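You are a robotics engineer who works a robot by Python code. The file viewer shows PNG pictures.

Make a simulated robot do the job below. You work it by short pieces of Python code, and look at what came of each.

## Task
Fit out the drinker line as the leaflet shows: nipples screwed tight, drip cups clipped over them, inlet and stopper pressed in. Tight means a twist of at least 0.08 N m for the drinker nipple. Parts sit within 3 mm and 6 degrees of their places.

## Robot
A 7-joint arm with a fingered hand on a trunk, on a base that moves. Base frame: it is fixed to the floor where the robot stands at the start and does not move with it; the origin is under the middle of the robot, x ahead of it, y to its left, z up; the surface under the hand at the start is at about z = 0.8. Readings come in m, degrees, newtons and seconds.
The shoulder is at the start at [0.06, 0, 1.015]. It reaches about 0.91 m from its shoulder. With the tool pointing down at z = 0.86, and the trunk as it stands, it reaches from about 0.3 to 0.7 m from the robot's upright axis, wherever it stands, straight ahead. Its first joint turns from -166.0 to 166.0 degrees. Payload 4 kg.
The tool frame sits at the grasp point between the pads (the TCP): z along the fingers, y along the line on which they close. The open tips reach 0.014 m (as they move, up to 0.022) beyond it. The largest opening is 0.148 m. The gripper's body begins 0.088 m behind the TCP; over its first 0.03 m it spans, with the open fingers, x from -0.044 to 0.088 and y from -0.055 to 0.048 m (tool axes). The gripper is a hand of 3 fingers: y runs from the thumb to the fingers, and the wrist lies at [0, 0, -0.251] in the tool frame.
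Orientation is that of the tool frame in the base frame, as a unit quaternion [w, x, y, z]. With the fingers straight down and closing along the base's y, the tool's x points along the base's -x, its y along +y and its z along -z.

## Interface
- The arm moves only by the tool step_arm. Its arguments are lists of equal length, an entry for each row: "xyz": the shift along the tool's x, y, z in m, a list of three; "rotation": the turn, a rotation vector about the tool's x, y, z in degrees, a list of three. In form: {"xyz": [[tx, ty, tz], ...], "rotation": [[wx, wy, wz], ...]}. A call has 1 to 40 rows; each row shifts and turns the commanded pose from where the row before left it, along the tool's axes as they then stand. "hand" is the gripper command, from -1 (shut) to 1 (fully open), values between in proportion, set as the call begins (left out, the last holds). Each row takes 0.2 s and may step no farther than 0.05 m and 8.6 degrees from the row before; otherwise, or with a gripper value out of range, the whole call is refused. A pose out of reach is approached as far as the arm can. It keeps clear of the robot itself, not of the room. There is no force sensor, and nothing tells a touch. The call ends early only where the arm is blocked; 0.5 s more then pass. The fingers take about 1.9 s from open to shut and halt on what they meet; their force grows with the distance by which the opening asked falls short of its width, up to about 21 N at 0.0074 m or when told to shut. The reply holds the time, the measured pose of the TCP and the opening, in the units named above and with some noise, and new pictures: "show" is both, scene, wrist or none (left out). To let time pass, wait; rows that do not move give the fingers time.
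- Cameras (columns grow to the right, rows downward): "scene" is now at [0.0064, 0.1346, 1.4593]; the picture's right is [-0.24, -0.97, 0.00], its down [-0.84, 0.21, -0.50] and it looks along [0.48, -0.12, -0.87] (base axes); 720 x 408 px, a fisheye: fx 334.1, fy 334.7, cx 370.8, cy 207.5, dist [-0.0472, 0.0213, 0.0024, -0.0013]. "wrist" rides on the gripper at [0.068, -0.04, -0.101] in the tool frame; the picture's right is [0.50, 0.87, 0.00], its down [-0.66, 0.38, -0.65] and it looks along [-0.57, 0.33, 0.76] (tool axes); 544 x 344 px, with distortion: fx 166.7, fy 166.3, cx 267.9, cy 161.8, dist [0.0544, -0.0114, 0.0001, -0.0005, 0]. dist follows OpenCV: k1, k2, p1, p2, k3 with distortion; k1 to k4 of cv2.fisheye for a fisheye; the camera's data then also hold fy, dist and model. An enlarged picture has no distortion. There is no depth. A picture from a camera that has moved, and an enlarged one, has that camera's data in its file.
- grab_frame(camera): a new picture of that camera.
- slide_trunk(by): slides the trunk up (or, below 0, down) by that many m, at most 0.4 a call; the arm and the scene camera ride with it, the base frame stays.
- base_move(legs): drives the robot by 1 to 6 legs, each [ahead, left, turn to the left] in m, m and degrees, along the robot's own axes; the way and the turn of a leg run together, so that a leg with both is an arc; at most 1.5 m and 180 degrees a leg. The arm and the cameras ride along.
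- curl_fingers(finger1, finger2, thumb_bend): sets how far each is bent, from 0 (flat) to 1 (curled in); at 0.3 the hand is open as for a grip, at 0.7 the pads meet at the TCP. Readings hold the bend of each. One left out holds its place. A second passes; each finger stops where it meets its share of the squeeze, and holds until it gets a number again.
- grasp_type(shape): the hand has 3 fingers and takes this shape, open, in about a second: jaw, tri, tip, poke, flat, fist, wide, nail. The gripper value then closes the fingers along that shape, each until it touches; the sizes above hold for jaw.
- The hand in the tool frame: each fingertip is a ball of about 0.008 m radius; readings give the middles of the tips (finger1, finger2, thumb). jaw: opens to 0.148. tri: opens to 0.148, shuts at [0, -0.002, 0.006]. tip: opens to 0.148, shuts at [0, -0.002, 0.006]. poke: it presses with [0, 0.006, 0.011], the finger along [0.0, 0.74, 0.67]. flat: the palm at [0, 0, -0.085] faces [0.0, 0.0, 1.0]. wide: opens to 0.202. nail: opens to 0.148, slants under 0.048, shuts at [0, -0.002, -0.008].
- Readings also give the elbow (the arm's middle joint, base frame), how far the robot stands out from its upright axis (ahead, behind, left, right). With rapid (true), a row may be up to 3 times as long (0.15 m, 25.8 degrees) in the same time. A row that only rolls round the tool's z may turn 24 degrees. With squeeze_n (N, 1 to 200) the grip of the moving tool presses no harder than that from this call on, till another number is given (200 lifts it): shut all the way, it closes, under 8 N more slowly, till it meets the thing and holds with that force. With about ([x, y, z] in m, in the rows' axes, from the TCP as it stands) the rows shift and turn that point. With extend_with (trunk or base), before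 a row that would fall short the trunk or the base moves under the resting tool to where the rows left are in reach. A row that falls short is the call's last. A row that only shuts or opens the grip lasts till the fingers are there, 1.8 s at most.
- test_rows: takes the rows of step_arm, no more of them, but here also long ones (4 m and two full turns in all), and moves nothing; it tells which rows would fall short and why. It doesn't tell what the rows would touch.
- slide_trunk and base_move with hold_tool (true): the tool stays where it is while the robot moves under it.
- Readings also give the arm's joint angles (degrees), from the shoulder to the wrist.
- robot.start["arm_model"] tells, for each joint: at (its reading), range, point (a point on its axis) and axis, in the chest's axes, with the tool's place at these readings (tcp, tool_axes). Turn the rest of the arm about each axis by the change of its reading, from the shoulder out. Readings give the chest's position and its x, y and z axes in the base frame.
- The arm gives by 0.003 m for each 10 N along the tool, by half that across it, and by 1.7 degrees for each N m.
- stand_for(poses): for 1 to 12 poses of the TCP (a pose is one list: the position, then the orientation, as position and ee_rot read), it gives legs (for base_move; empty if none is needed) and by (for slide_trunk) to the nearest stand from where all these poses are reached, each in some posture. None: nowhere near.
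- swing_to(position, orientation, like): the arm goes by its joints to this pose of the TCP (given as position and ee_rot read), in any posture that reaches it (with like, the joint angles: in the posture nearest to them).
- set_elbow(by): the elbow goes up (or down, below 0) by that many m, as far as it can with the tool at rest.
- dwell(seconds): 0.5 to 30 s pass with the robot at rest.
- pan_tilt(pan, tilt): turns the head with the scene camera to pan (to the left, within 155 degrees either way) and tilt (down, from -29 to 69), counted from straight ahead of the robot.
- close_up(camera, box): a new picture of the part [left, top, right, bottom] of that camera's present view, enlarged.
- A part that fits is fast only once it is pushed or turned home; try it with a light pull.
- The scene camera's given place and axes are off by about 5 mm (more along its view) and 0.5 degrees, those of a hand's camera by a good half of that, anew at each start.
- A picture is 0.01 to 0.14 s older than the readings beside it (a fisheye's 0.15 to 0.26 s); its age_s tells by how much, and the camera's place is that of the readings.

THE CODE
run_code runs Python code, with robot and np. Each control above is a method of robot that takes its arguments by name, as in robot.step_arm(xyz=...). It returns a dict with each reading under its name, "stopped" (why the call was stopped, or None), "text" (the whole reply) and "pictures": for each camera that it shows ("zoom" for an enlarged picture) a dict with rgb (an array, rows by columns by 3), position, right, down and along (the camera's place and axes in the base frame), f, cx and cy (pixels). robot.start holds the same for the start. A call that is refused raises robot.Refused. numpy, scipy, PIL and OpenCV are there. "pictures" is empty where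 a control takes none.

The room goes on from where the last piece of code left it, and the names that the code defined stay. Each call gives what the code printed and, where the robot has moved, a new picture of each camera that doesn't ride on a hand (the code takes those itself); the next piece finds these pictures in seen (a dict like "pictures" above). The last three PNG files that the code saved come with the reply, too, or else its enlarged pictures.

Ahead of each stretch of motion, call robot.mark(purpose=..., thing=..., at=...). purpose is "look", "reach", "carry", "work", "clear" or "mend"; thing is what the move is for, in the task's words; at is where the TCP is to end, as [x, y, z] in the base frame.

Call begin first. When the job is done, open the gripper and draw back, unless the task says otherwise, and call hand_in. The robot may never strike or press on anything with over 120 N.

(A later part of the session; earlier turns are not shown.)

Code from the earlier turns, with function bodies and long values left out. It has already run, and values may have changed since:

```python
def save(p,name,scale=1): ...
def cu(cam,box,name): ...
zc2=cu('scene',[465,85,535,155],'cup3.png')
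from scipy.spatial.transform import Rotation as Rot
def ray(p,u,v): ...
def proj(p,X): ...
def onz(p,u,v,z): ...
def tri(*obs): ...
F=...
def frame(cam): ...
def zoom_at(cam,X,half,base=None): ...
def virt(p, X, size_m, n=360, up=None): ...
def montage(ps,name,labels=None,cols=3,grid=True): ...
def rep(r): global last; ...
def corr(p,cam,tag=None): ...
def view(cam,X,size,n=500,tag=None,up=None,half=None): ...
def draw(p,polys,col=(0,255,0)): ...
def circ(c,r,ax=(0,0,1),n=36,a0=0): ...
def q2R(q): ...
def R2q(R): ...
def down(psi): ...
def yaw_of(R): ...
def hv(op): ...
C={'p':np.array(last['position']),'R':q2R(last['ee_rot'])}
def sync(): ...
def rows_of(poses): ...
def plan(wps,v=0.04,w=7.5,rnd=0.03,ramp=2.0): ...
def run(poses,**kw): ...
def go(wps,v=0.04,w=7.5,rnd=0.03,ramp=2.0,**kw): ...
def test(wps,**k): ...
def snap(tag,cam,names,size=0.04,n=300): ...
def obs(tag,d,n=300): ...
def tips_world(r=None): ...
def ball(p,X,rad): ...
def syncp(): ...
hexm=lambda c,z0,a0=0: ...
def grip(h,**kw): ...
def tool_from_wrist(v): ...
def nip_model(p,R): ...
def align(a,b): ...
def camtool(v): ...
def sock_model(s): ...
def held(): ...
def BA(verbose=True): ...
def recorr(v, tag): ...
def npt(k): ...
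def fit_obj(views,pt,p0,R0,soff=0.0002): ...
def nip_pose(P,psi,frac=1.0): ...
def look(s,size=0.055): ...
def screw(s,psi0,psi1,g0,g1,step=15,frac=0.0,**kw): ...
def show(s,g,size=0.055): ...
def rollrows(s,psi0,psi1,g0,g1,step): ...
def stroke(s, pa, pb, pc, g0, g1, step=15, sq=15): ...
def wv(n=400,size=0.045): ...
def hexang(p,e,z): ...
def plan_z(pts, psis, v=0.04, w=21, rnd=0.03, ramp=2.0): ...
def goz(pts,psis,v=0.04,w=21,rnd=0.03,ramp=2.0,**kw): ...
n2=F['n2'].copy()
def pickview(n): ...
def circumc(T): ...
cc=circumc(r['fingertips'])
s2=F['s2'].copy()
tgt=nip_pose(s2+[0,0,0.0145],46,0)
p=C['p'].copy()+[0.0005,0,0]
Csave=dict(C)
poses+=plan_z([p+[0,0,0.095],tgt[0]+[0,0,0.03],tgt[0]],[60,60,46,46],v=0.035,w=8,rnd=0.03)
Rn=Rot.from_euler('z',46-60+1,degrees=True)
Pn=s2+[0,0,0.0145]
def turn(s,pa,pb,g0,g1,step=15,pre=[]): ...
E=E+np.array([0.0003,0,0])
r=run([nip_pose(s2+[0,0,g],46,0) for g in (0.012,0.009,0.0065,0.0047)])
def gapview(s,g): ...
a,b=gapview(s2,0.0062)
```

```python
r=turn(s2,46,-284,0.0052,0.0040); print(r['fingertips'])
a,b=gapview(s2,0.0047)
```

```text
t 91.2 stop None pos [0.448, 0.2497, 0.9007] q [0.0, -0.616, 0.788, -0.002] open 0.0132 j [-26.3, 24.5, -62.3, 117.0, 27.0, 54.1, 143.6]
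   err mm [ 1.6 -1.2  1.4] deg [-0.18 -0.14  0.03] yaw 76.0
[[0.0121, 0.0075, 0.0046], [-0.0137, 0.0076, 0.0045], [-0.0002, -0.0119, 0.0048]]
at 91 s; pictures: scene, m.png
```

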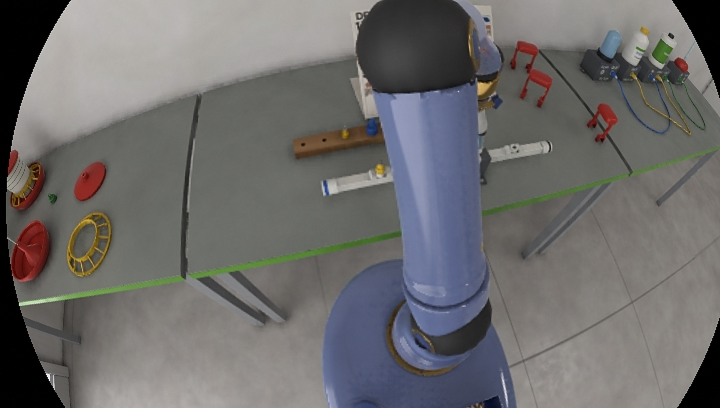

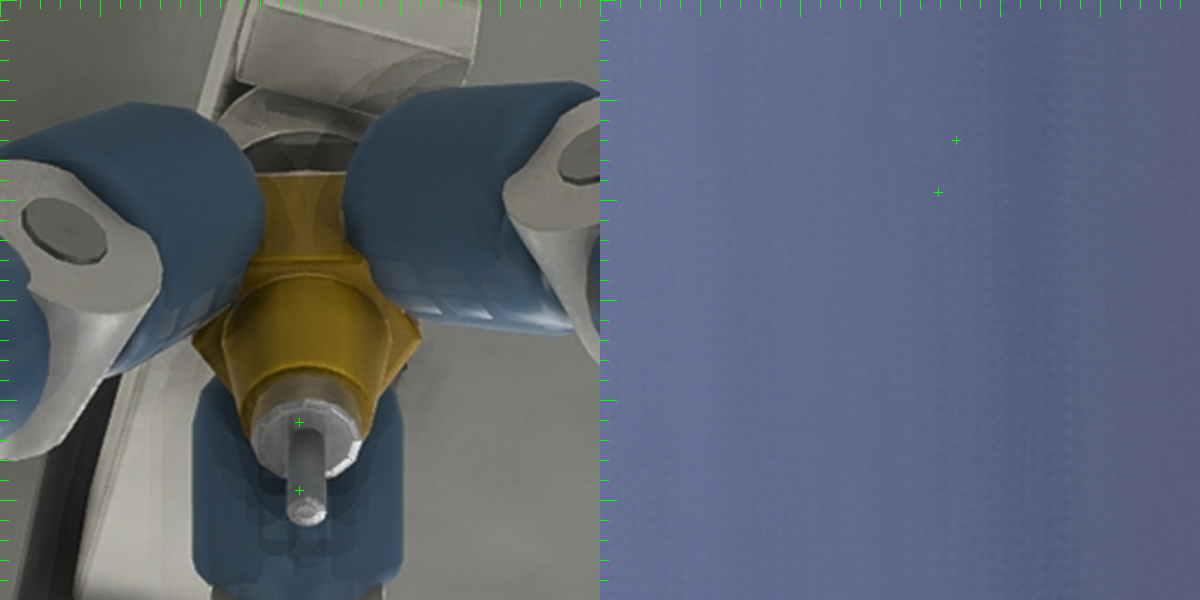

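```python
H={'p':np.array([0,0,0.016]),'R':Rot.from_euler('x',180,degrees=True)}
def stroke(s,pa,pb,pc,g0,g1,step=15,sq=15,first=False):
    r=grip(hv(0.032))
    pre=[nip_pose(s+[0,0,g0+0.0005],pa+7,0)] if first else []
    r=run(pre+rollrows(s,pa+(7 if first else 0),pb,g0+0.0005,g0+0.0005,23.5))
    if r['stopped']: raise Exception('stopped')
    r=grip(-1,squeeze_n=sq)
    r=run(rollrows(s,pb,pc,g0,g1,step)); print(r['fingertips'])
    if r['stopped']: raise Exception('stopped')
    return r
ims=[]
r=stroke(s2,-284,16,-284,0.0042,0.0028,first=True); ims.append(wv())
montage(ims,'m.png')
```

```text
t 92.4 stop None pos [0.4469, 0.2502, 0.8986] q [0.0, -0.616, 0.788, -0.001] open 0.033 j [-26.1, 24.7, -62.1, 117.1, 27.3, 53.9, 143.4]
   tips [[0.0199, 0.0126, 0.0061], [-0.0212, 0.0123, 0.0051], [0.0004, -0.0225, 0.0063]] [0.62, 0.61, 0.61]
t 95.8 stop None pos [0.447, 0.2512, 0.9004] q [-0.001, -0.144, 0.99, 0.002] open 0.0331 j [21.3, 13.6, -4.8, 116.9, 1.6, 49.7, -133.5]
   err mm [ 1.9 -0.8 -0.6] deg [0.21 0.15 0.55] yaw 16.6
t 97.5 stop None pos [0.4468, 0.2514, 0.9] q [-0.001, -0.143, 0.99, 0.002] open 0.0148 j [21.2, 13.6, -4.8, 117.0, 1.6, 49.7, -133.3]
   tips [[0.0124, 0.0066, 0.0058], [-0.0116, 0.0068, 0.0048], [0.0, -0.0141, 0.005]] [0.66, 0.67, 0.66]
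t 102.1 stop None pos [0.4468, 0.2525, 0.8982] q [0.001, -0.615, 0.788, -0.003] open 0.0139 j [-26.6, 24.1, -61.9, 117.6, 26.6, 53.2, 144.3]
   err mm [ 1.7  0.5 -0.9] deg [-0.2  -0.3  -0.06] yaw 75.9
[[0.0124, 0.0066, 0.0058], [-0.0112, 0.0085, 0.0046], [-0.0006, -0.0128, 0.0048]]
at 102 s; pictures: scene, m.png
```

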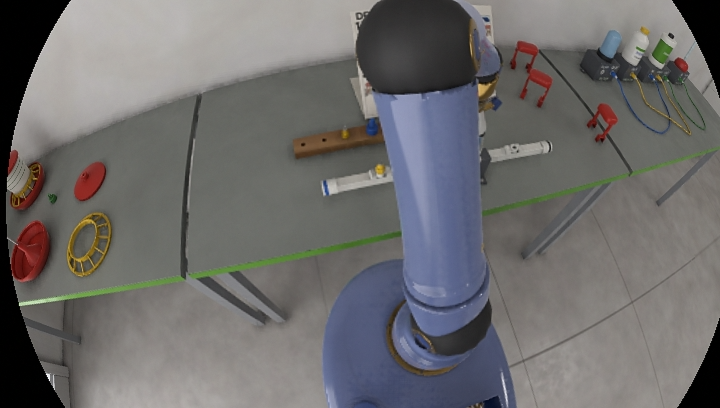

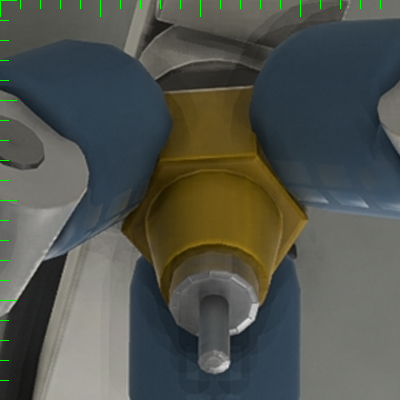

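```python
E=E+np.array([0.0005,0,-0.0013]); ims=[]
r=stroke(s2,-284,16,-284,0.0028,0.0014); ims.append(wv())
r=stroke(s2,-284,16,-284,0.0016,0.0004); ims.append(wv())
montage(ims,'m.png')
```

```text
t 103.2 stop None pos [0.4446, 0.2531, 0.8966] q [0.0, -0.618, 0.787, -0.002] open 0.0335 j [-26.5, 24.2, -61.7, 117.7, 26.7, 53.1, 143.9]
   tips [[0.0214, 0.0112, 0.0041], [-0.02, 0.0125, 0.0044], [0.0004, -0.0246, 0.0049]] [0.62, 0.62, 0.61]
t 106.4 stop None pos [0.4464, 0.2508, 0.9003] q [-0.001, -0.142, 0.99, 0.001] open 0.0324 j [21.5, 13.6, -4.5, 117.1, 1.5, 49.5, -133.3]
   err mm [ 1.8 -1.2 -0.6] deg [0.1  0.13 0.33] yaw 16.3
t 108.2 stop None pos [0.4465, 0.2508, 0.9001] q [-0.001, -0.141, 0.99, 0.001] open 0.0126 j [21.4, 13.6, -4.6, 117.2, 1.5, 49.5, -133.0]
   tips [[0.0126, 0.0071, 0.0067], [-0.0114, 0.0066, 0.0059], [-0.0002, -0.0152, 0.0061]] [0.66, 0.67, 0.66]
t 112.7 stop None pos [0.4447, 0.2529, 0.8977] q [0.002, -0.615, 0.789, -0.001] open 0.0135 j [-26.3, 24.2, -61.9, 117.7, 27.0, 53.4, 143.9]
   err mm [ 0.1  0.9 -1.3] deg [ 0.05 -0.25 -0.13] yaw 75.9
[[0.0115, 0.0074, 0.0059], [-0.0114, 0.0066, 0.0059], [0.0004, -0.0148, 0.0054]]
t 114.0 stop None pos [0.4453, 0.2532, 0.8984] q [0.002, -0.616, 0.788, 0.0] open 0.031 j [-26.4, 24.1, -61.9, 117.7, 26.9, 53.4, 143.8]
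   tips [[0.0198, 0.011, 0.0055], [-0.0204, 0.0121, 0.0055], [-0.0005, -0.0239, 0.0061]] [0.62, 0.61, 0.62]
t 117.1 stop None pos [0.4463, 0.2534, 0.8985] q [0.0, -0.144, 0.99, 0.001] open 0.0311 j [21.6, 13.5, -4.3, 117.3, 1.4, 49.3, -133.2]
   err mm [ 1.7  1.4 -1.2] deg [0.11 0.02 0.55] yaw 16.6
t 118.5 stop None pos [0.4463, 0.2534, 0.898] q [-0.001, -0.141, 0.99, 0.001] open 0.0132 j [21.6, 13.6, -4.3, 117.3, 1.4, 49.2, -132.9]
   tips [[0.0129, 0.0068, 0.0056], [-0.0105, 0.0076, 0.0059], [0.0006, -0.0153, 0.0055]] [0.66, 0.67, 0.66]
t 123.1 stop None pos [0.4447, 0.2522, 0.897] q [0.002, -0.618, 0.786, 0.001] open 0.0131 j [-25.4, 24.2, -60.9, 117.5, 26.8, 53.4, 143.7]
   err mm [ 0.1  0.2 -1. ] deg [ 0.23 -0.11  0.35] yaw 76.4
[[0.0129, 0.0068, 0.0056], [-0.0105, 0.0076, 0.0059], [-0.0011, -0.0139, 0.0061]]
at 123 s; pictures: scene, m.png
```

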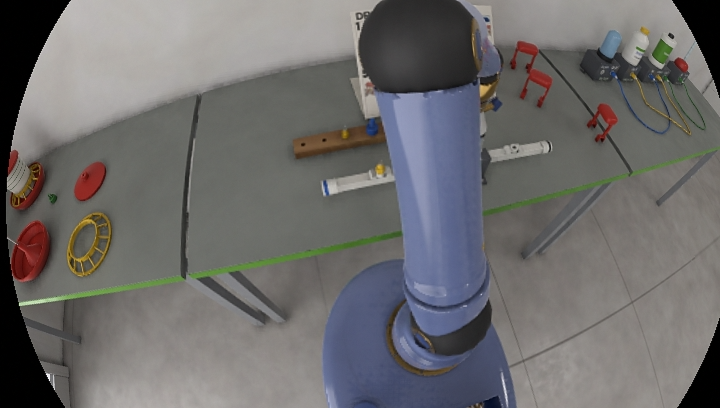

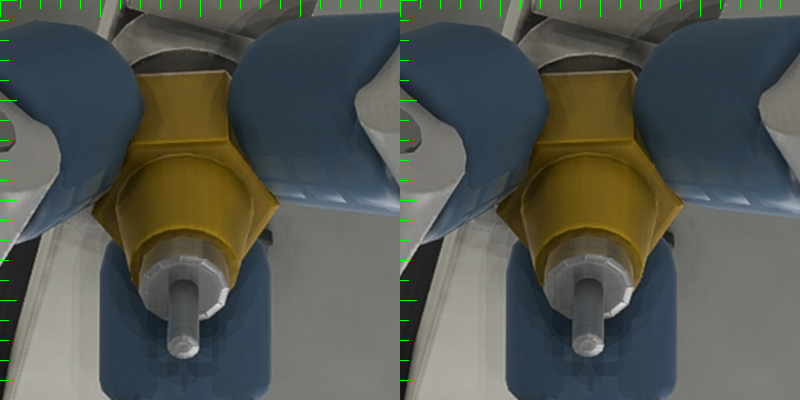

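```python
r=stroke(s2,-284,16,-199,0.001,0.0003); ims=[wv()]
montage(ims,'m.png')
```

```text
t 124.2 stop None pos [0.4455, 0.2516, 0.8957] q [0.002, -0.617, 0.787, 0.001] open 0.0323 j [-25.4, 24.3, -60.9, 117.6, 26.9, 53.2, 143.7]
   tips [[0.0206, 0.0116, 0.0065], [-0.0207, 0.0123, 0.006], [0.0003, -0.024, 0.0061]] [0.61, 0.61, 0.61]
t 127.5 stop None pos [0.4461, 0.2529, 0.8985] q [0.0, -0.141, 0.99, 0.002] open 0.0319 j [22.2, 13.7, -3.8, 117.5, 1.4, 49.0, -133.1]
   err mm [ 1.5  0.9 -0.6] deg [0.23 0.03 0.21] yaw 16.2
t 128.8 stop None pos [0.4459, 0.2526, 0.8986] q [0.001, -0.142, 0.99, 0.002] open 0.0133 j [22.2, 13.7, -3.8, 117.4, 1.4, 49.0, -133.2]
   tips [[0.0122, 0.0075, 0.0052], [-0.0121, 0.0064, 0.0062], [0.0001, -0.0155, 0.006]] [0.66, 0.67, 0.66]
t 132.5 stop None pos [0.445, 0.2531, 0.8969] q [-0.001, 0.987, -0.162, -0.001] open 0.0125 j [-10.1, 17.5, -40.8, 117.6, 14.7, 50.1, 69.6]
   err mm [ 0.4  1.1 -1. ] deg [0.13 0.09 0.36] yaw 161.4
[[0.0129, 0.0064, 0.0066], [-0.0106, 0.0088, 0.0049], [0.0, -0.0138, 0.0066]]
at 132 s; pictures: scene, m.png
```

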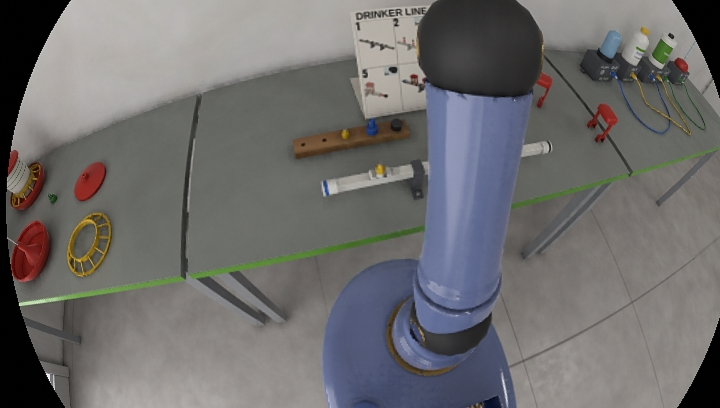

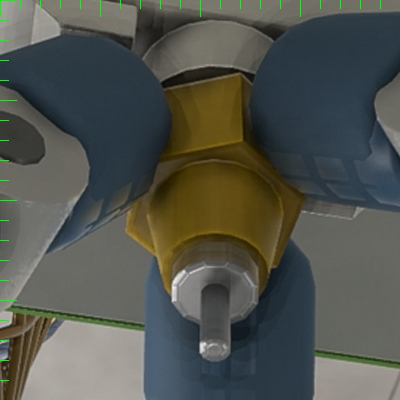

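```python
print(hexang(ims[-1],[(166,89),(242,74)],s2[2]))
r=run(rollrows(s2,-199,-222,0.0003,0.0003,7)); print(r['fingertips']); ims.append(wv())
montage(ims,'m.png')
```

```text
-66.0
t 134.1 stop None pos [0.4445, 0.2539, 0.8973] q [0.0, 0.937, -0.35, 0.0] open 0.0124 j [-15.8, 18.7, -47.6, 117.9, 17.9, 50.7, 89.2]
   err mm [-0.1  1.9 -0.6] deg [0.   0.   1.04] yaw 139.0
[[0.0149, 0.0049, 0.0071], [-0.0086, 0.0108, 0.0046], [-0.0001, -0.0137, 0.0053]]
at 134 s; pictures: scene, m.png
```

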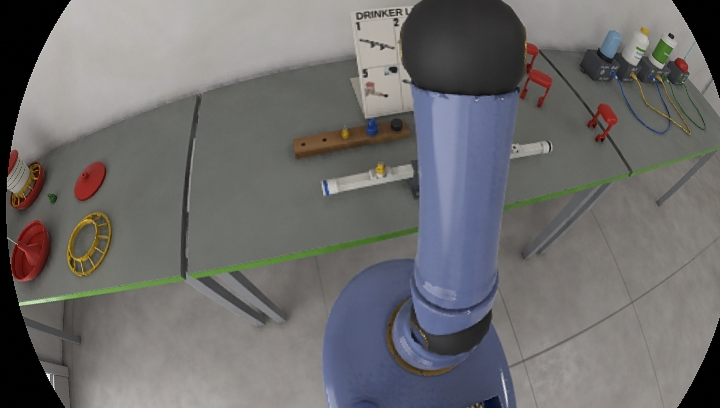

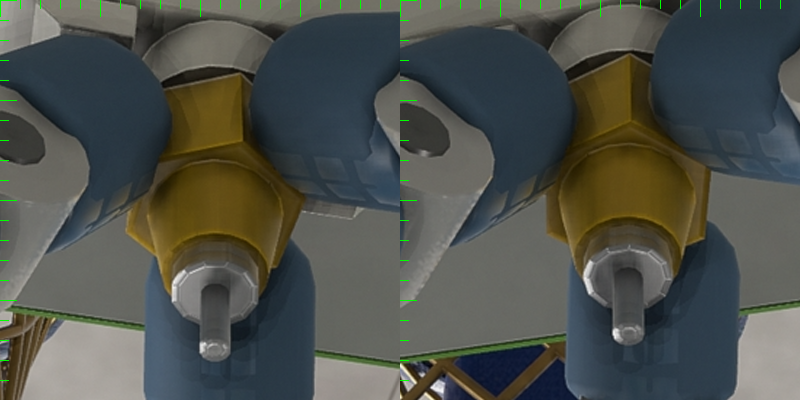

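```python
print(hexang(ims[-1],[(569,84),(632,55)],s2[2]))
robot.mark(purpose='clear',thing='drinker nipple',at=[s2[0],s2[1],0.95])
r=grip(hv(0.038))
n3=F['n3'].copy(); p=C['p'].copy()
g3=np.array([n3[0],n3[1],0.839])-down(60).apply([0,0.001,0])+[-0.001,0,0]
robot.mark(purpose='reach',thing='drinker nipple',at=g3.tolist())
poses=plan_z([[p[0],p[1],0.955],[g3[0],g3[1],0.94],[g3[0],g3[1],0.88],g3],[-222,-190,40,60,60],v=0.03,w=8.4,rnd=0.02)
print(len(poses))
r=run(poses)
a,b=pickview(n3)
```

```text
-73.2
t 135.6 stop None pos [0.4456, 0.2525, 0.8965] q [-0.001, 0.935, -0.355, 0.001] open 0.0375 j [-15.7, 18.8, -47.7, 117.6, 18.0, 50.8, 89.6]
   tips [[0.0232, 0.0128, 0.006], [-0.023, 0.0145, 0.0056], [0.0, -0.0273, 0.0057]] [0.6, 0.6, 0.6]
37
t 143.5 stop None pos [0.6153, 0.4659, 0.8392] q [-0.002, -0.504, 0.864, 0.0] open 0.0375 j [-0.3, 38.4, 7.7, 89.1, -5.9, 53.0, -140.6]
   err mm [0.  0.1 0.2] deg [-0.11  0.2   0.51] yaw 60.5
at 143 s; pictures: scene, m.png
```

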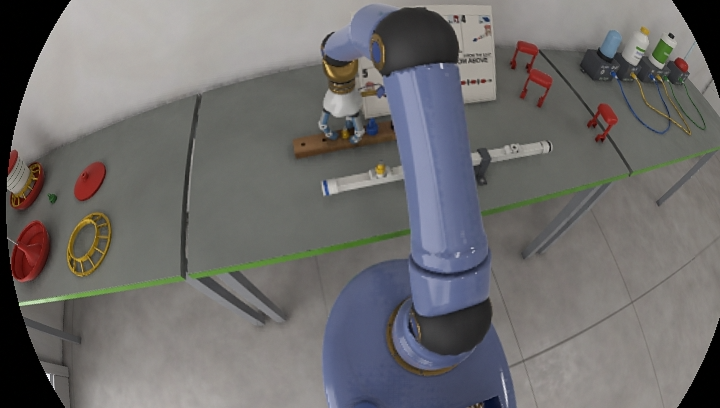

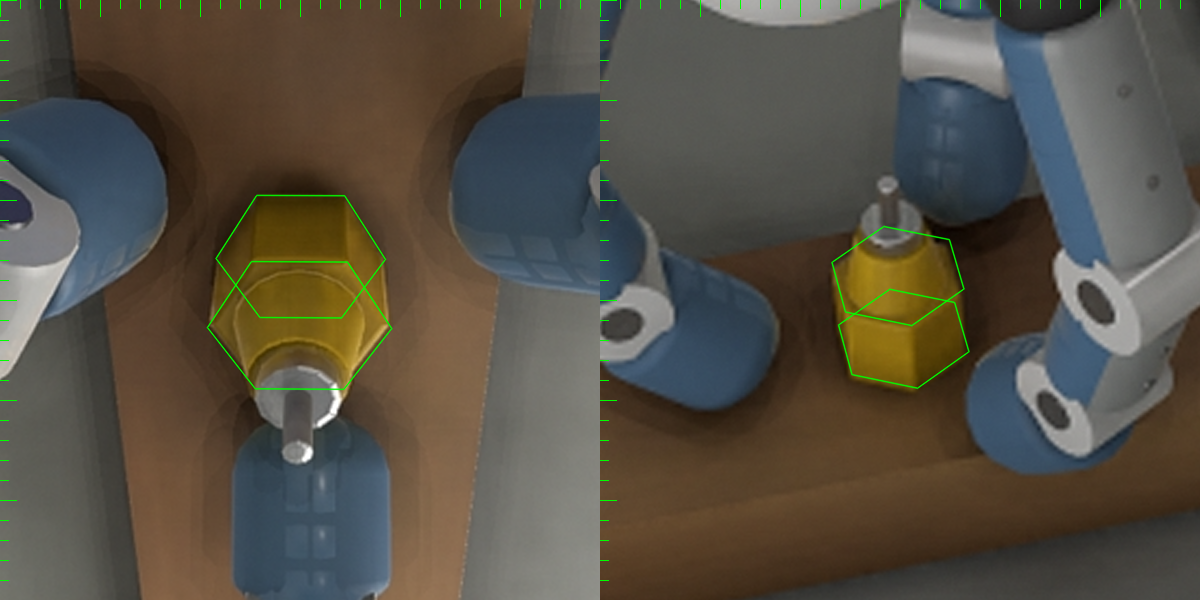

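```python
r=grip(-1,squeeze_n=15)
cc=circumc(r['fingertips']); print(cc)
s3=F['s3'].copy()
assert 0.008<r['opening']<0.02
H={'p':np.array([cc[0]*0.8,cc[1]*0.9,0.0155]),'R':Rot.from_euler('x',180,degrees=True)}; E=np.array([0.001,-0.0008,0.0003])
tgt=nip_pose(s3+[0,0,0.0145],28,0)
robot.mark(purpose='carry',thing='drinker nipple',at=(tgt[0]-[0,0,0.008]).tolist())
p=C['p'].copy()
poses=[(p+[0,0,0.004],down(60)),(p+[0,0,0.012],down(60))]
Csave=dict(C); C['p']=poses[-1][0]
poses+=plan_z([p+[0,0,0.11],tgt[0]+[0.02,0.01,0.04],tgt[0]+[0,0,0.015],tgt[0]],[60,60,28,28,28],v=0.035,w=8,rnd=0.03); C.update(Csave)
r=run(poses+[poses[-1]]); print(r['fingertips'])
a=view('wrist',s3+[0,0,0.02],0.055,600); b=view('scene',s3+[0,0,0.022],0.06,600)
Rn=Rot.from_euler('z',28-60+1,degrees=True); Pn=s3+[0,0,0.0145]
montage([a,b,draw(a,nip_model(Pn,Rn)+sock_model(s3)),draw(b,nip_model(Pn,Rn)+sock_model(s3))],'m.png',cols=2)
```

```text
t 145.0 stop None pos [0.6157, 0.466, 0.8397] q [0.0, -0.504, 0.864, -0.001] open 0.0127 j [-0.3, 38.4, 7.7, 89.1, -6.0, 53.0, -140.6]
   tips [[0.0115, 0.0072, 0.0047], [-0.0141, 0.0077, 0.0058], [-0.0004, -0.0126, 0.0058]] [0.67, 0.66, 0.67]
[-0.0014  0.0015]
t 149.4 stop None pos [0.4468, 0.0801, 0.9103] q [-0.001, -0.249, 0.968, 0.001] open 0.0121 j [39.3, 27.7, -6.4, 93.5, 3.4, 59.2, -165.6]
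   err mm [1.6 0.1 0.3] deg [0.08 0.14 0.85] yaw 28.9
[[0.0115, 0.0072, 0.0047], [-0.0129, 0.0081, 0.0052], [-0.0004, -0.0126, 0.0058]]
at 149 s; pictures: scene, m.png
```

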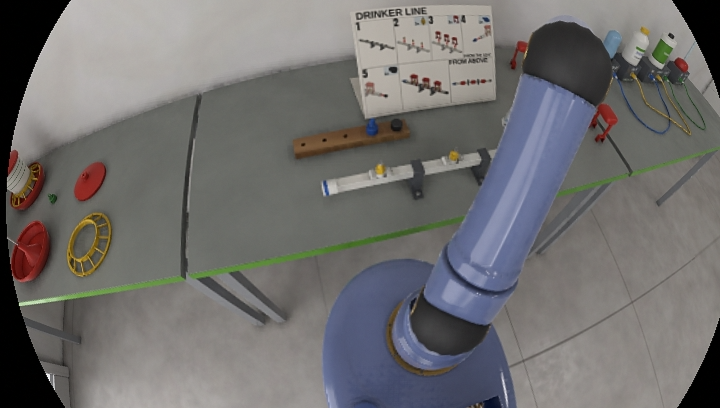

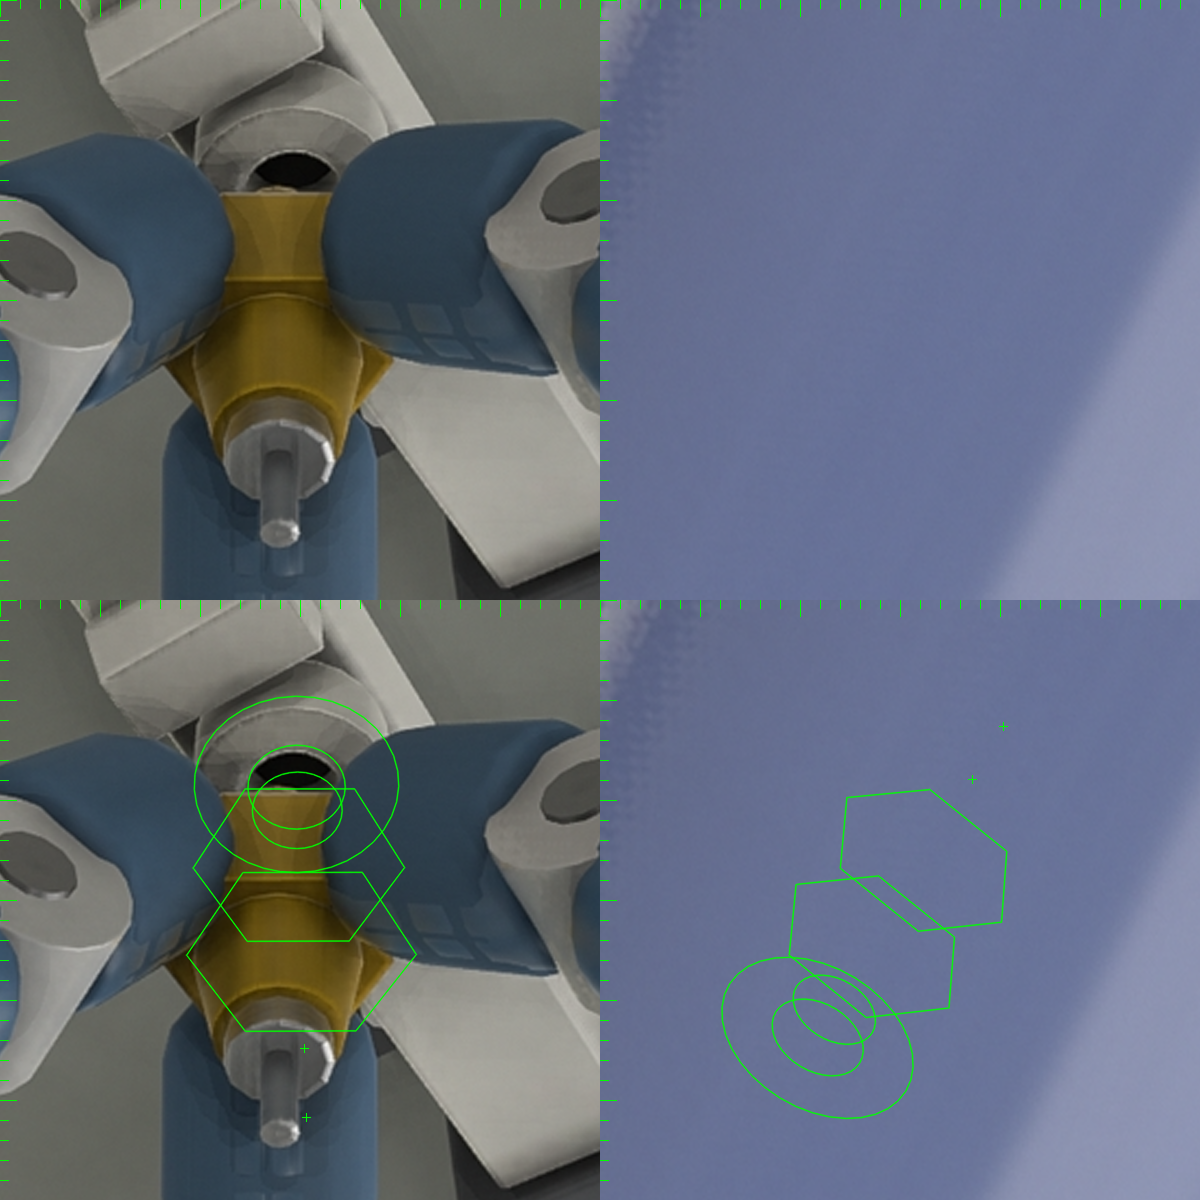

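```python
d=np.array(a['right']); d[2]=0; d/=np.linalg.norm(d); print(d)
E=E-0.0015*d
r=run([nip_pose(s3+[0,0,g],28,0) for g in (0.013,0.0105,0.008,0.006,0.0047)])
a,b=gapview(s3,0.0062)
```

```text
[-0.8619  0.507   0.    ]
t 150.9 stop None pos [0.4458, 0.0808, 0.9034] q [0.0, -0.246, 0.969, 0.0] open 0.0131 j [39.4, 28.0, -6.3, 94.4, 3.5, 57.8, -165.3]
   err mm [ 1.9 -0.   3.2] deg [0.   0.   0.49] yaw 28.5
at 151 s; pictures: scene, m.png
```

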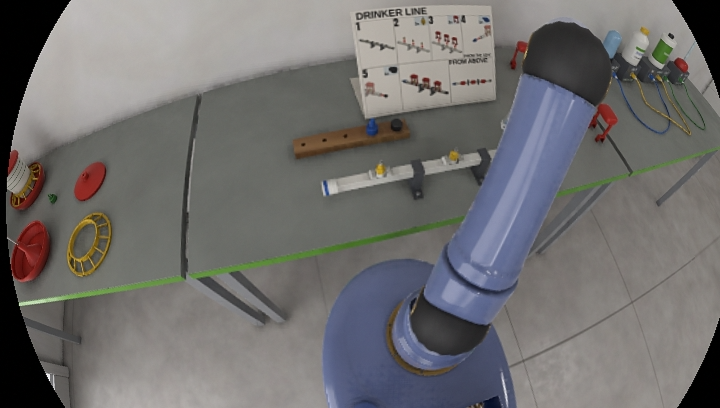

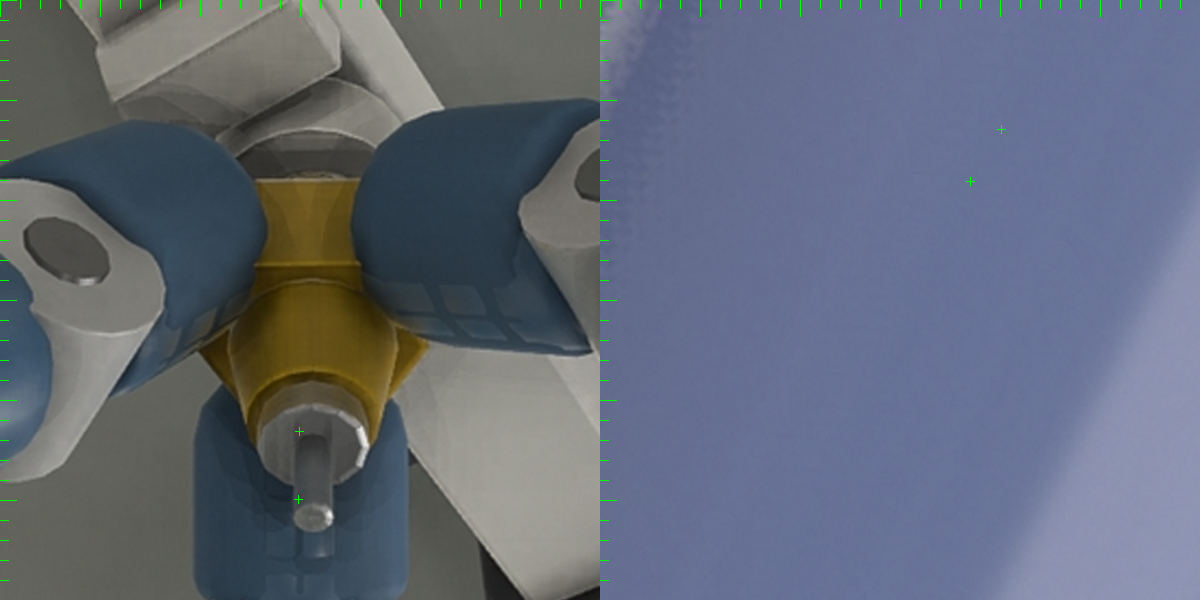

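```python
robot.mark(purpose='work',thing='drinker nipple',at=[s3[0],s3[1],0.896])
E=E+0.0005*d
r=turn(s3,28,-302,0.005,0.0040); print(r['fingertips'])
a,b=gapview(s3,0.0047)
```

```text
t 155.9 stop None pos [0.4475, 0.0805, 0.902] q [0.0, -0.49, 0.872, -0.001] open 0.0127 j [-2.6, 53.0, -75.7, 94.5, 53.0, 75.7, 129.0]
   err mm [ 2.3 -0.1  2.5] deg [-0.1  -0.06  0.67] yaw 58.7
[[0.0133, 0.0068, 0.005], [-0.0117, 0.0085, 0.005], [-0.0005, -0.0123, 0.006]]
at 156 s; pictures: scene, m.png
```

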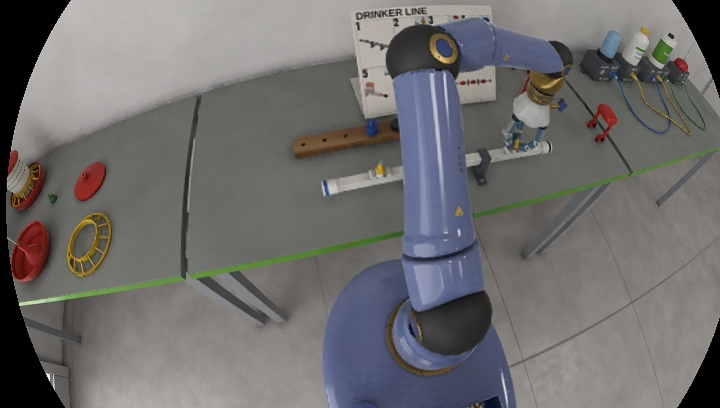

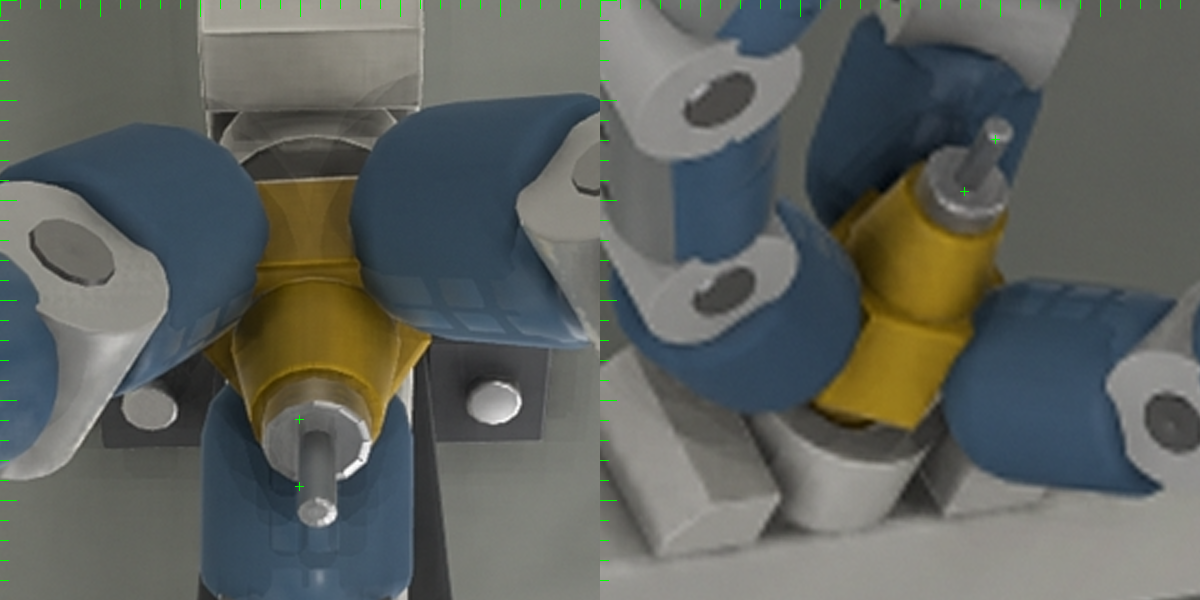

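```python
H={'p':np.array([0,0,0.016]),'R':Rot.from_euler('x',180,degrees=True)}
E=np.array([0.002,-0.0005,0.0003]); ims=[]
r=stroke(s3,-302,-2,-302,0.0042,0.0028,first=True); ims.append(wv())
r=stroke(s3,-302,-2,-302,0.0028,0.0015); ims.append(wv())
montage(ims,'m.png')
```

```text
t 157.0 stop None pos [0.4483, 0.0809, 0.8997] q [-0.001, -0.49, 0.872, 0.0] open 0.0322 j [-2.6, 53.2, -75.5, 94.6, 53.1, 75.6, 129.0]
   tips [[0.0225, 0.0122, 0.0049], [-0.0198, 0.0119, 0.0054], [-0.0005, -0.0228, 0.006]] [0.61, 0.62, 0.62]
t 160.6 stop None pos [0.4467, 0.0802, 0.9026] q [0.0, 0.012, 1.0, 0.002] open 0.0313 j [34.3, 28.6, -13.2, 94.4, 7.5, 58.0, -138.6]
   err mm [ 2.2 -1.3  1.9] deg [ 0.23 -0.    0.62] yaw -1.4
t 161.9 stop None pos [0.4464, 0.0804, 0.9021] q [0.001, 0.015, 1.0, 0.001] open 0.0122 j [34.2, 28.6, -13.3, 94.4, 7.6, 58.0, -138.4]
   tips [[0.0138, 0.0083, 0.0056], [-0.0108, 0.0066, 0.0064], [-0.0003, -0.0132, 0.0058]] [0.66, 0.67, 0.67]
t 166.5 stop None pos [0.4474, 0.0816, 0.9011] q [-0.001, -0.487, 0.873, -0.001] open 0.0116 j [-2.9, 53.6, -76.2, 94.8, 53.6, 76.0, 128.9]
   err mm [2.9 0.1 2.3] deg [-0.16  0.04  0.31] yaw 58.3
[[0.0134, 0.0076, 0.0056], [-0.0119, 0.0077, 0.0063], [0.0001, -0.012, 0.0053]]
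t 167.7 stop None pos [0.447, 0.0803, 0.9002] q [-0.001, -0.489, 0.872, -0.001] open 0.033 j [-2.7, 53.6, -76.1, 94.7, 53.7, 76.0, 128.6]
   tips [[0.0212, 0.0123, 0.0058], [-0.0212, 0.0117, 0.0045], [0.0003, -0.0229, 0.0053]] [0.61, 0.61, 0.61]
t 171.1 stop None pos [0.4468, 0.0824, 0.8997] q [-0.001, 0.011, 1.0, -0.001] open 0.033 j [34.3, 28.5, -12.7, 94.7, 6.9, 57.6, -138.1]
   err mm [2.3 0.9 0.4] deg [-0.11  0.12  0.74] yaw -1.3
t 172.6 stop None pos [0.4465, 0.0826, 0.8992] q [-0.001, 0.011, 1.0, -0.001] open 0.0136 j [34.3, 28.5, -12.8, 94.7, 7.0, 57.5, -138.0]
   tips [[0.0131, 0.0083, 0.0063], [-0.0112, 0.0064, 0.0052], [0.0005, -0.0133, 0.0057]] [0.66, 0.68, 0.66]
t 177.3 stop None pos [0.4466, 0.0821, 0.8977] q [0.001, -0.487, 0.873, 0.0] open 0.0142 j [-2.8, 53.7, -75.9, 94.9, 53.8, 75.8, 128.9]
   err mm [2.1 0.6 0.2] deg [ 0.06 -0.1   0.31] yaw 58.3
[[0.0128, 0.008, 0.0057], [-0.0118, 0.0081, 0.0054], [-0.0002, -0.0126, 0.0053]]
at 177 s; pictures: scene, m.png
```

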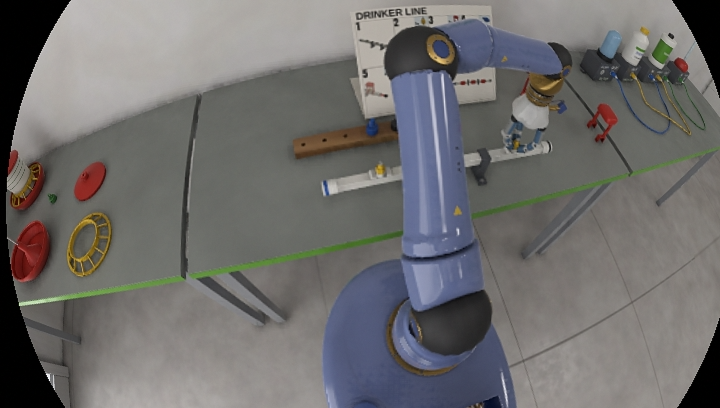

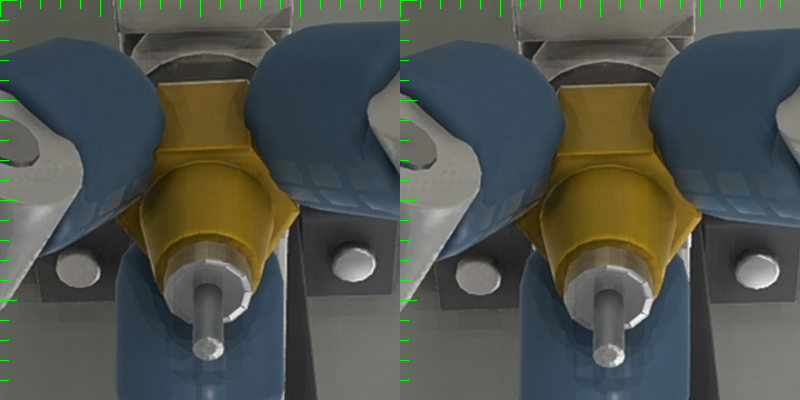

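```python
ims=[]
r=stroke(s3,-302,-2,-302,0.0016,0.0004); ims.append(wv())
r=stroke(s3,-302,-2,-217,0.001,0.0003); ims.append(wv())
montage(ims,'m.png')
```

```text
t 178.5 stop None pos [0.4478, 0.0813, 0.8967] q [0.001, -0.489, 0.872, -0.001] open 0.0329 j [-2.7, 53.7, -75.8, 94.8, 53.8, 75.7, 128.6]
   tips [[0.0209, 0.0115, 0.0063], [-0.0205, 0.0119, 0.0054], [0.0, -0.0233, 0.0054]] [0.61, 0.61, 0.61]
t 181.8 stop None pos [0.4475, 0.0814, 0.8972] q [0.001, 0.011, 1.0, 0.0] open 0.0329 j [35.0, 28.6, -12.2, 94.9, 7.0, 57.3, -138.2]
   err mm [ 3.  -0.1 -0.9] deg [-0.   -0.11  0.74] yaw -1.3
t 183.5 stop None pos [0.4473, 0.0817, 0.8968] q [0.001, 0.013, 1.0, 0.001] open 0.0145 j [34.9, 28.7, -12.2, 94.9, 7.0, 57.2, -138.1]
   tips [[0.0136, 0.0082, 0.0062], [-0.0118, 0.007, 0.0052], [0.0001, -0.014, 0.0052]] [0.66, 0.67, 0.66]
t 188.1 stop None pos [0.4467, 0.0825, 0.8972] q [0.002, -0.49, 0.871, -0.002] open 0.0149 j [-2.8, 53.5, -75.6, 95.4, 53.8, 75.1, 128.4]
   err mm [2.2 1.  0.8] deg [-0.09 -0.31  0.72] yaw 58.7
[[0.0131, 0.0082, 0.0043], [-0.0109, 0.0076, 0.005], [0.0001, -0.0128, 0.0056]]
t 189.4 stop None pos [0.4478, 0.0817, 0.8952] q [0.002, -0.49, 0.871, -0.002] open 0.0309 j [-2.7, 53.6, -75.5, 95.3, 53.8, 75.1, 128.4]
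   tips [[0.0202, 0.0121, 0.0067], [-0.0208, 0.0113, 0.006], [0.0002, -0.0224, 0.006]] [0.61, 0.61, 0.62]
t 192.8 stop None pos [0.4489, 0.0809, 0.8969] q [-0.001, 0.008, 1.0, -0.002] open 0.0318 j [35.2, 28.7, -11.6, 95.0, 6.4, 56.8, -137.9]
   err mm [ 4.4 -0.6 -0.6] deg [-0.23  0.12  1.08] yaw -0.9
t 194.1 stop None pos [0.4466, 0.0809, 0.896] q [-0.001, 0.011, 1.0, -0.001] open 0.0137 j [35.2, 28.7, -11.6, 95.1, 6.5, 56.8, -137.8]
   tips [[0.0142, 0.0087, 0.0061], [-0.0109, 0.0073, 0.0048], [-0.0002, -0.014, 0.0047]] [0.66, 0.67, 0.66]
t 197.8 stop None pos [0.4456, 0.0837, 0.8955] q [-0.002, 0.95, -0.311, 0.0] open 0.0141 j [3.2, 42.7, -60.5, 95.6, 40.3, 66.4, 51.8]
   err mm [ 1.1  2.2 -0.8] deg [ 0.22 -0.07  0.75] yaw 143.7
[[0.0137, 0.0061, 0.0044], [-0.0099, 0.0079, 0.0051], [0.0002, -0.0128, 0.005]]
at 198 s; pictures: scene, m.png
```

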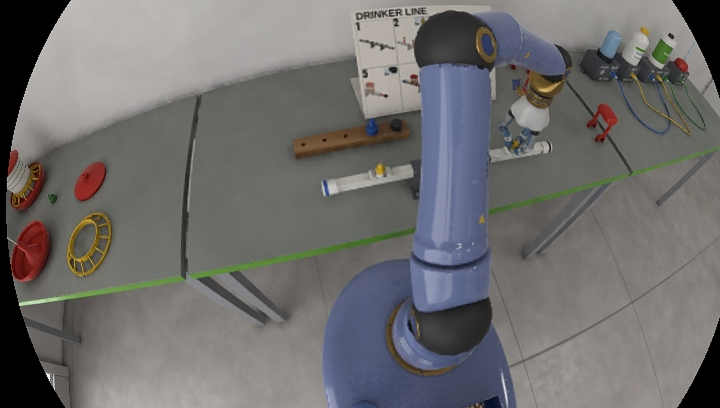

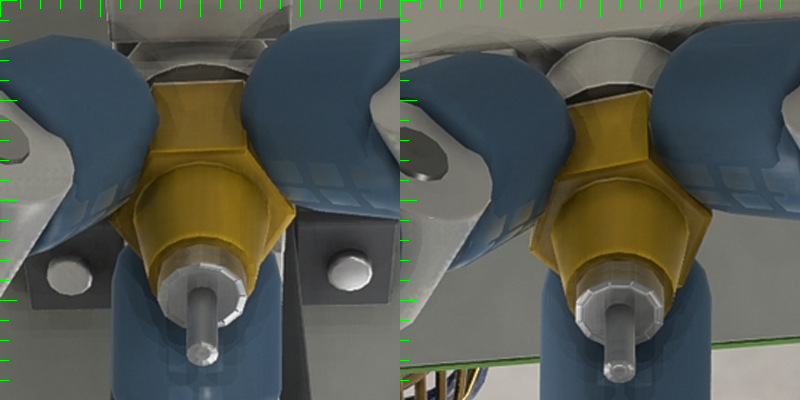

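```python
print(hexang(ims[-1],[(567,106),(645,91)],s3[2]))
r=run(rollrows(s3,-217,-240,0.0004,0.0004,7)); print(r['fingertips']); ims.append(wv())
montage(ims[-2:]+[view('scene',s3+[0,0,0.014],0.05,400)],'m.png')
zz=cu('scene',[490,25,630,155],'cups.png')
```

```text
-83.6
t 199.3 stop None pos [0.4458, 0.0835, 0.8968] q [0.001, 0.87, -0.493, -0.002] open 0.0136 j [1.0, 45.2, -64.7, 95.6, 43.5, 68.3, 72.5]
   err mm [1.3 2.  0.4] deg [0.02 0.26 0.92] yaw 120.9
[[0.016, 0.0038, 0.0064], [-0.0091, 0.0101, 0.0057], [0.0002, -0.0128, 0.005]]
cups.png {'position': array([0.0466, 0.552 , 1.4597]), 'right': array([-0.2407, -0.9706,  0.0004]), 'down': array([-0.841 ,  0.2084, -0.4993]), 'along': array([ 0.4846, -0.1206, -0.8664]), 'f': 877.7, 'cx': -332.7, 'cy': 803.0, 'age_s': 0.183} (720, 720, 3)
at 199 s; pictures: scene, m.png, cups.png
```

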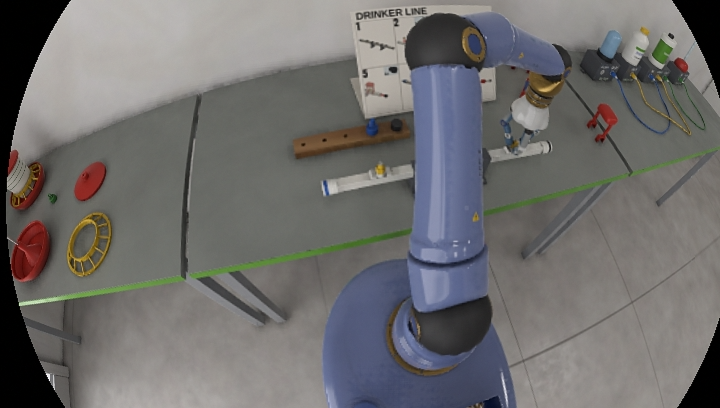

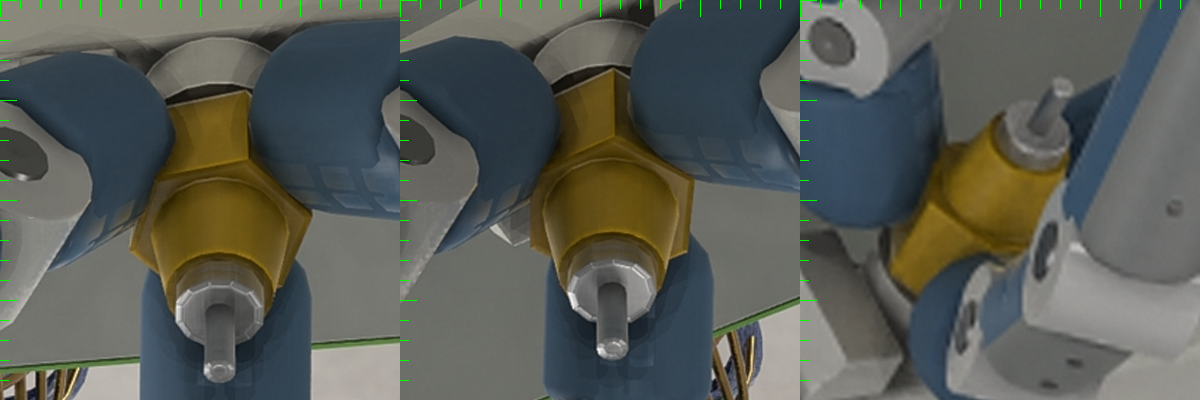

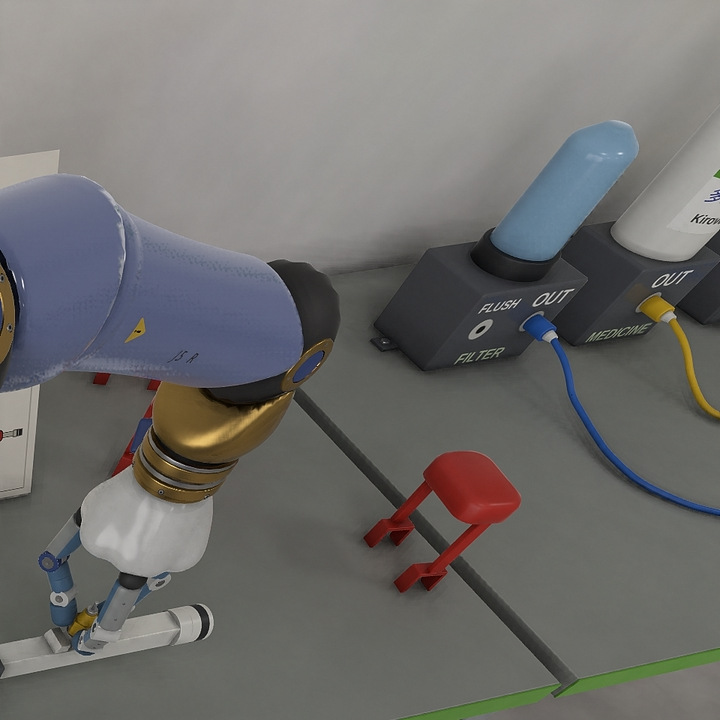

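```python
print(hexang(ims[-1],[(558,96),(614,68)],s3[2]))
cC=np.array([0.50,-0.345,0.86])
c1=view('scene',cC,0.16,600,up=[0,0,1])
c0=virt(corr(zc2,'scene','S0'),cC,0.16,600,up=[0,0,1]); c0['cam']='scene'
montage([c0,c1],'m.png')
```

```text
-89.1
at 199 s; pictures: m.png
```

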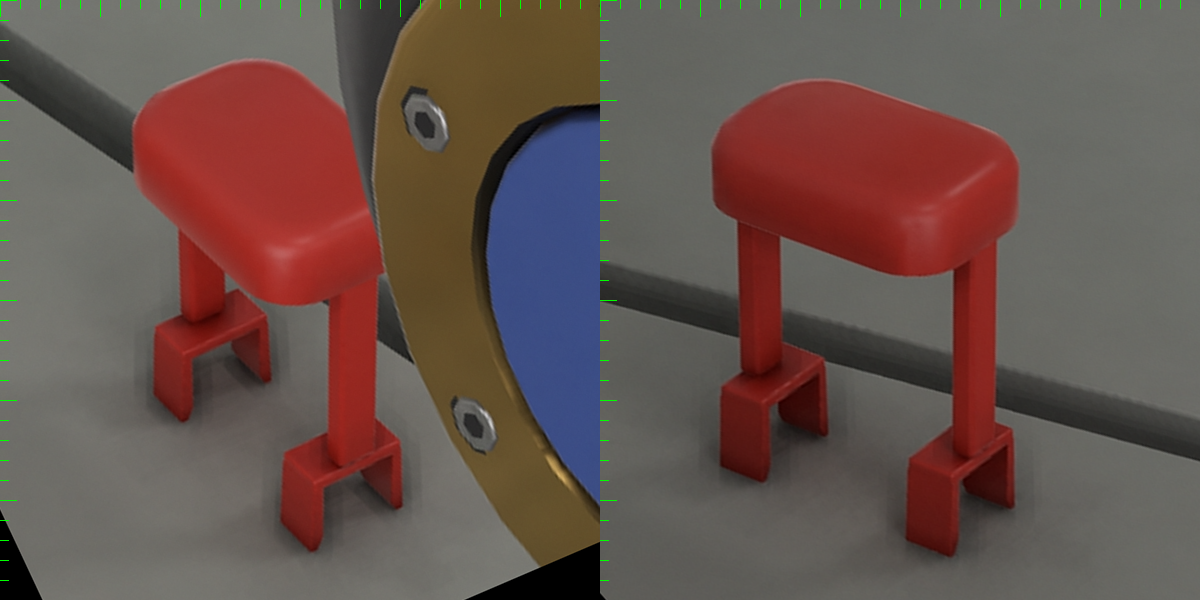

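```python
pa=[(154,394),(184,420),(270,382),(156,326),(185,354),(266,316),(281,518),(314,550),(402,507),(284,454),(318,484),(400,443)]
pb=[(721,466),(765,481),(828,435),(722,390),(765,404),(825,359),(906,538),(951,556),(1014,508),(909,461),(953,476),(1012,428)]
Q=[]
for x,y in zip(pa,pb):
    X,e=tri((c0,*x),(c1,y[0]-600,y[1])); Q.append(X); print(X,e)
Q=np.array(Q); print('axis',np.degrees(np.arctan2(*(Q[:6].mean(0)-Q[6:].mean(0))[[1,0]])),np.linalg.norm(Q[:6].mean(0)-Q[6:].mean(0)))
```

```text
[ 0.5512 -0.3364  0.7969] [0.0, 0.0]
[ 0.5366 -0.3349  0.7974] [0.0002, 0.0002]
[ 0.5321 -0.364   0.7969] [0.0, 0.0]
[ 0.552  -0.339   0.8205] [0.0004, 0.0004]
[ 0.5369 -0.3362  0.8216] [0.0002, 0.0002]
[ 0.5323 -0.3629  0.8225] [0.0001, 0.0001]
[ 0.4895 -0.3281  0.7969] [0.0002, 0.0002]
[ 0.4751 -0.3267  0.7962] [0.0, 0.0]
[ 0.4706 -0.3561  0.7957] [0.0001, 0.0001]
[ 0.4888 -0.3286  0.8215] [0.0001, 0.0001]
[ 0.475  -0.3278  0.821 ] [0.0003, 0.0003]
[ 0.47   -0.3536  0.8228] [0.0004, 0.0004]
axis -8.027041859376181 0.06262413898219266
at 199 s; pictures: none, as the robot has not moved
```

```python
CUP=dict(L=0.0312,cl=0.0072,W=0.0135,hc=0.025,H=0.112,a=0.040,b=0.026,rc=0.014,th=0.02)
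def rrect(a,b,rc,z,n=6):
    P=[]
    for sx,sy,a0 in[(1,1,0),(-1,1,90),(-1,-1,180),(1,-1,270)]:
        for t in np.radians(a0+np.linspace(0,90,n)): P.append([sx*(a-rc)+rc*np.cos(t),sy*(b-rc)+rc*np.sin(t),z])
    return np.array(P+[P[0]])
def cup_model(p,R,c=None):
    c=c or CUP; Ls=[rrect(c['a'],c['b'],c['rc'],c['H']-0.003),rrect(c['a'],c['b'],c['rc'],c['H']-c['th'])]
    for s in(1,-1):
        for e in(1,-1):
            u=s*c['L']+e*c['cl']; W=c['W']
            Ls.append(np.array([[u,W+0.001,0],[u,W,c['hc']],[u,-W,c['hc']],[u,-W-0.001,0]]))
    return [p+R.apply(x) for x in Ls]
def Rz(a): return Rot.from_euler('z',a,degrees=True)
ax=Rz(-8.0); pC=(Q[[4,5,10,11]].mean(0))+ax.apply([0.0072,0,0]); pC[2]=0.7967; print(pC)
montage([draw(c0,cup_model(pC,ax)),draw(c1,cup_model(pC,ax))],'m.png')
```

```text
[ 0.5107 -0.3461  0.7967]
at 199 s; pictures: m.png
```

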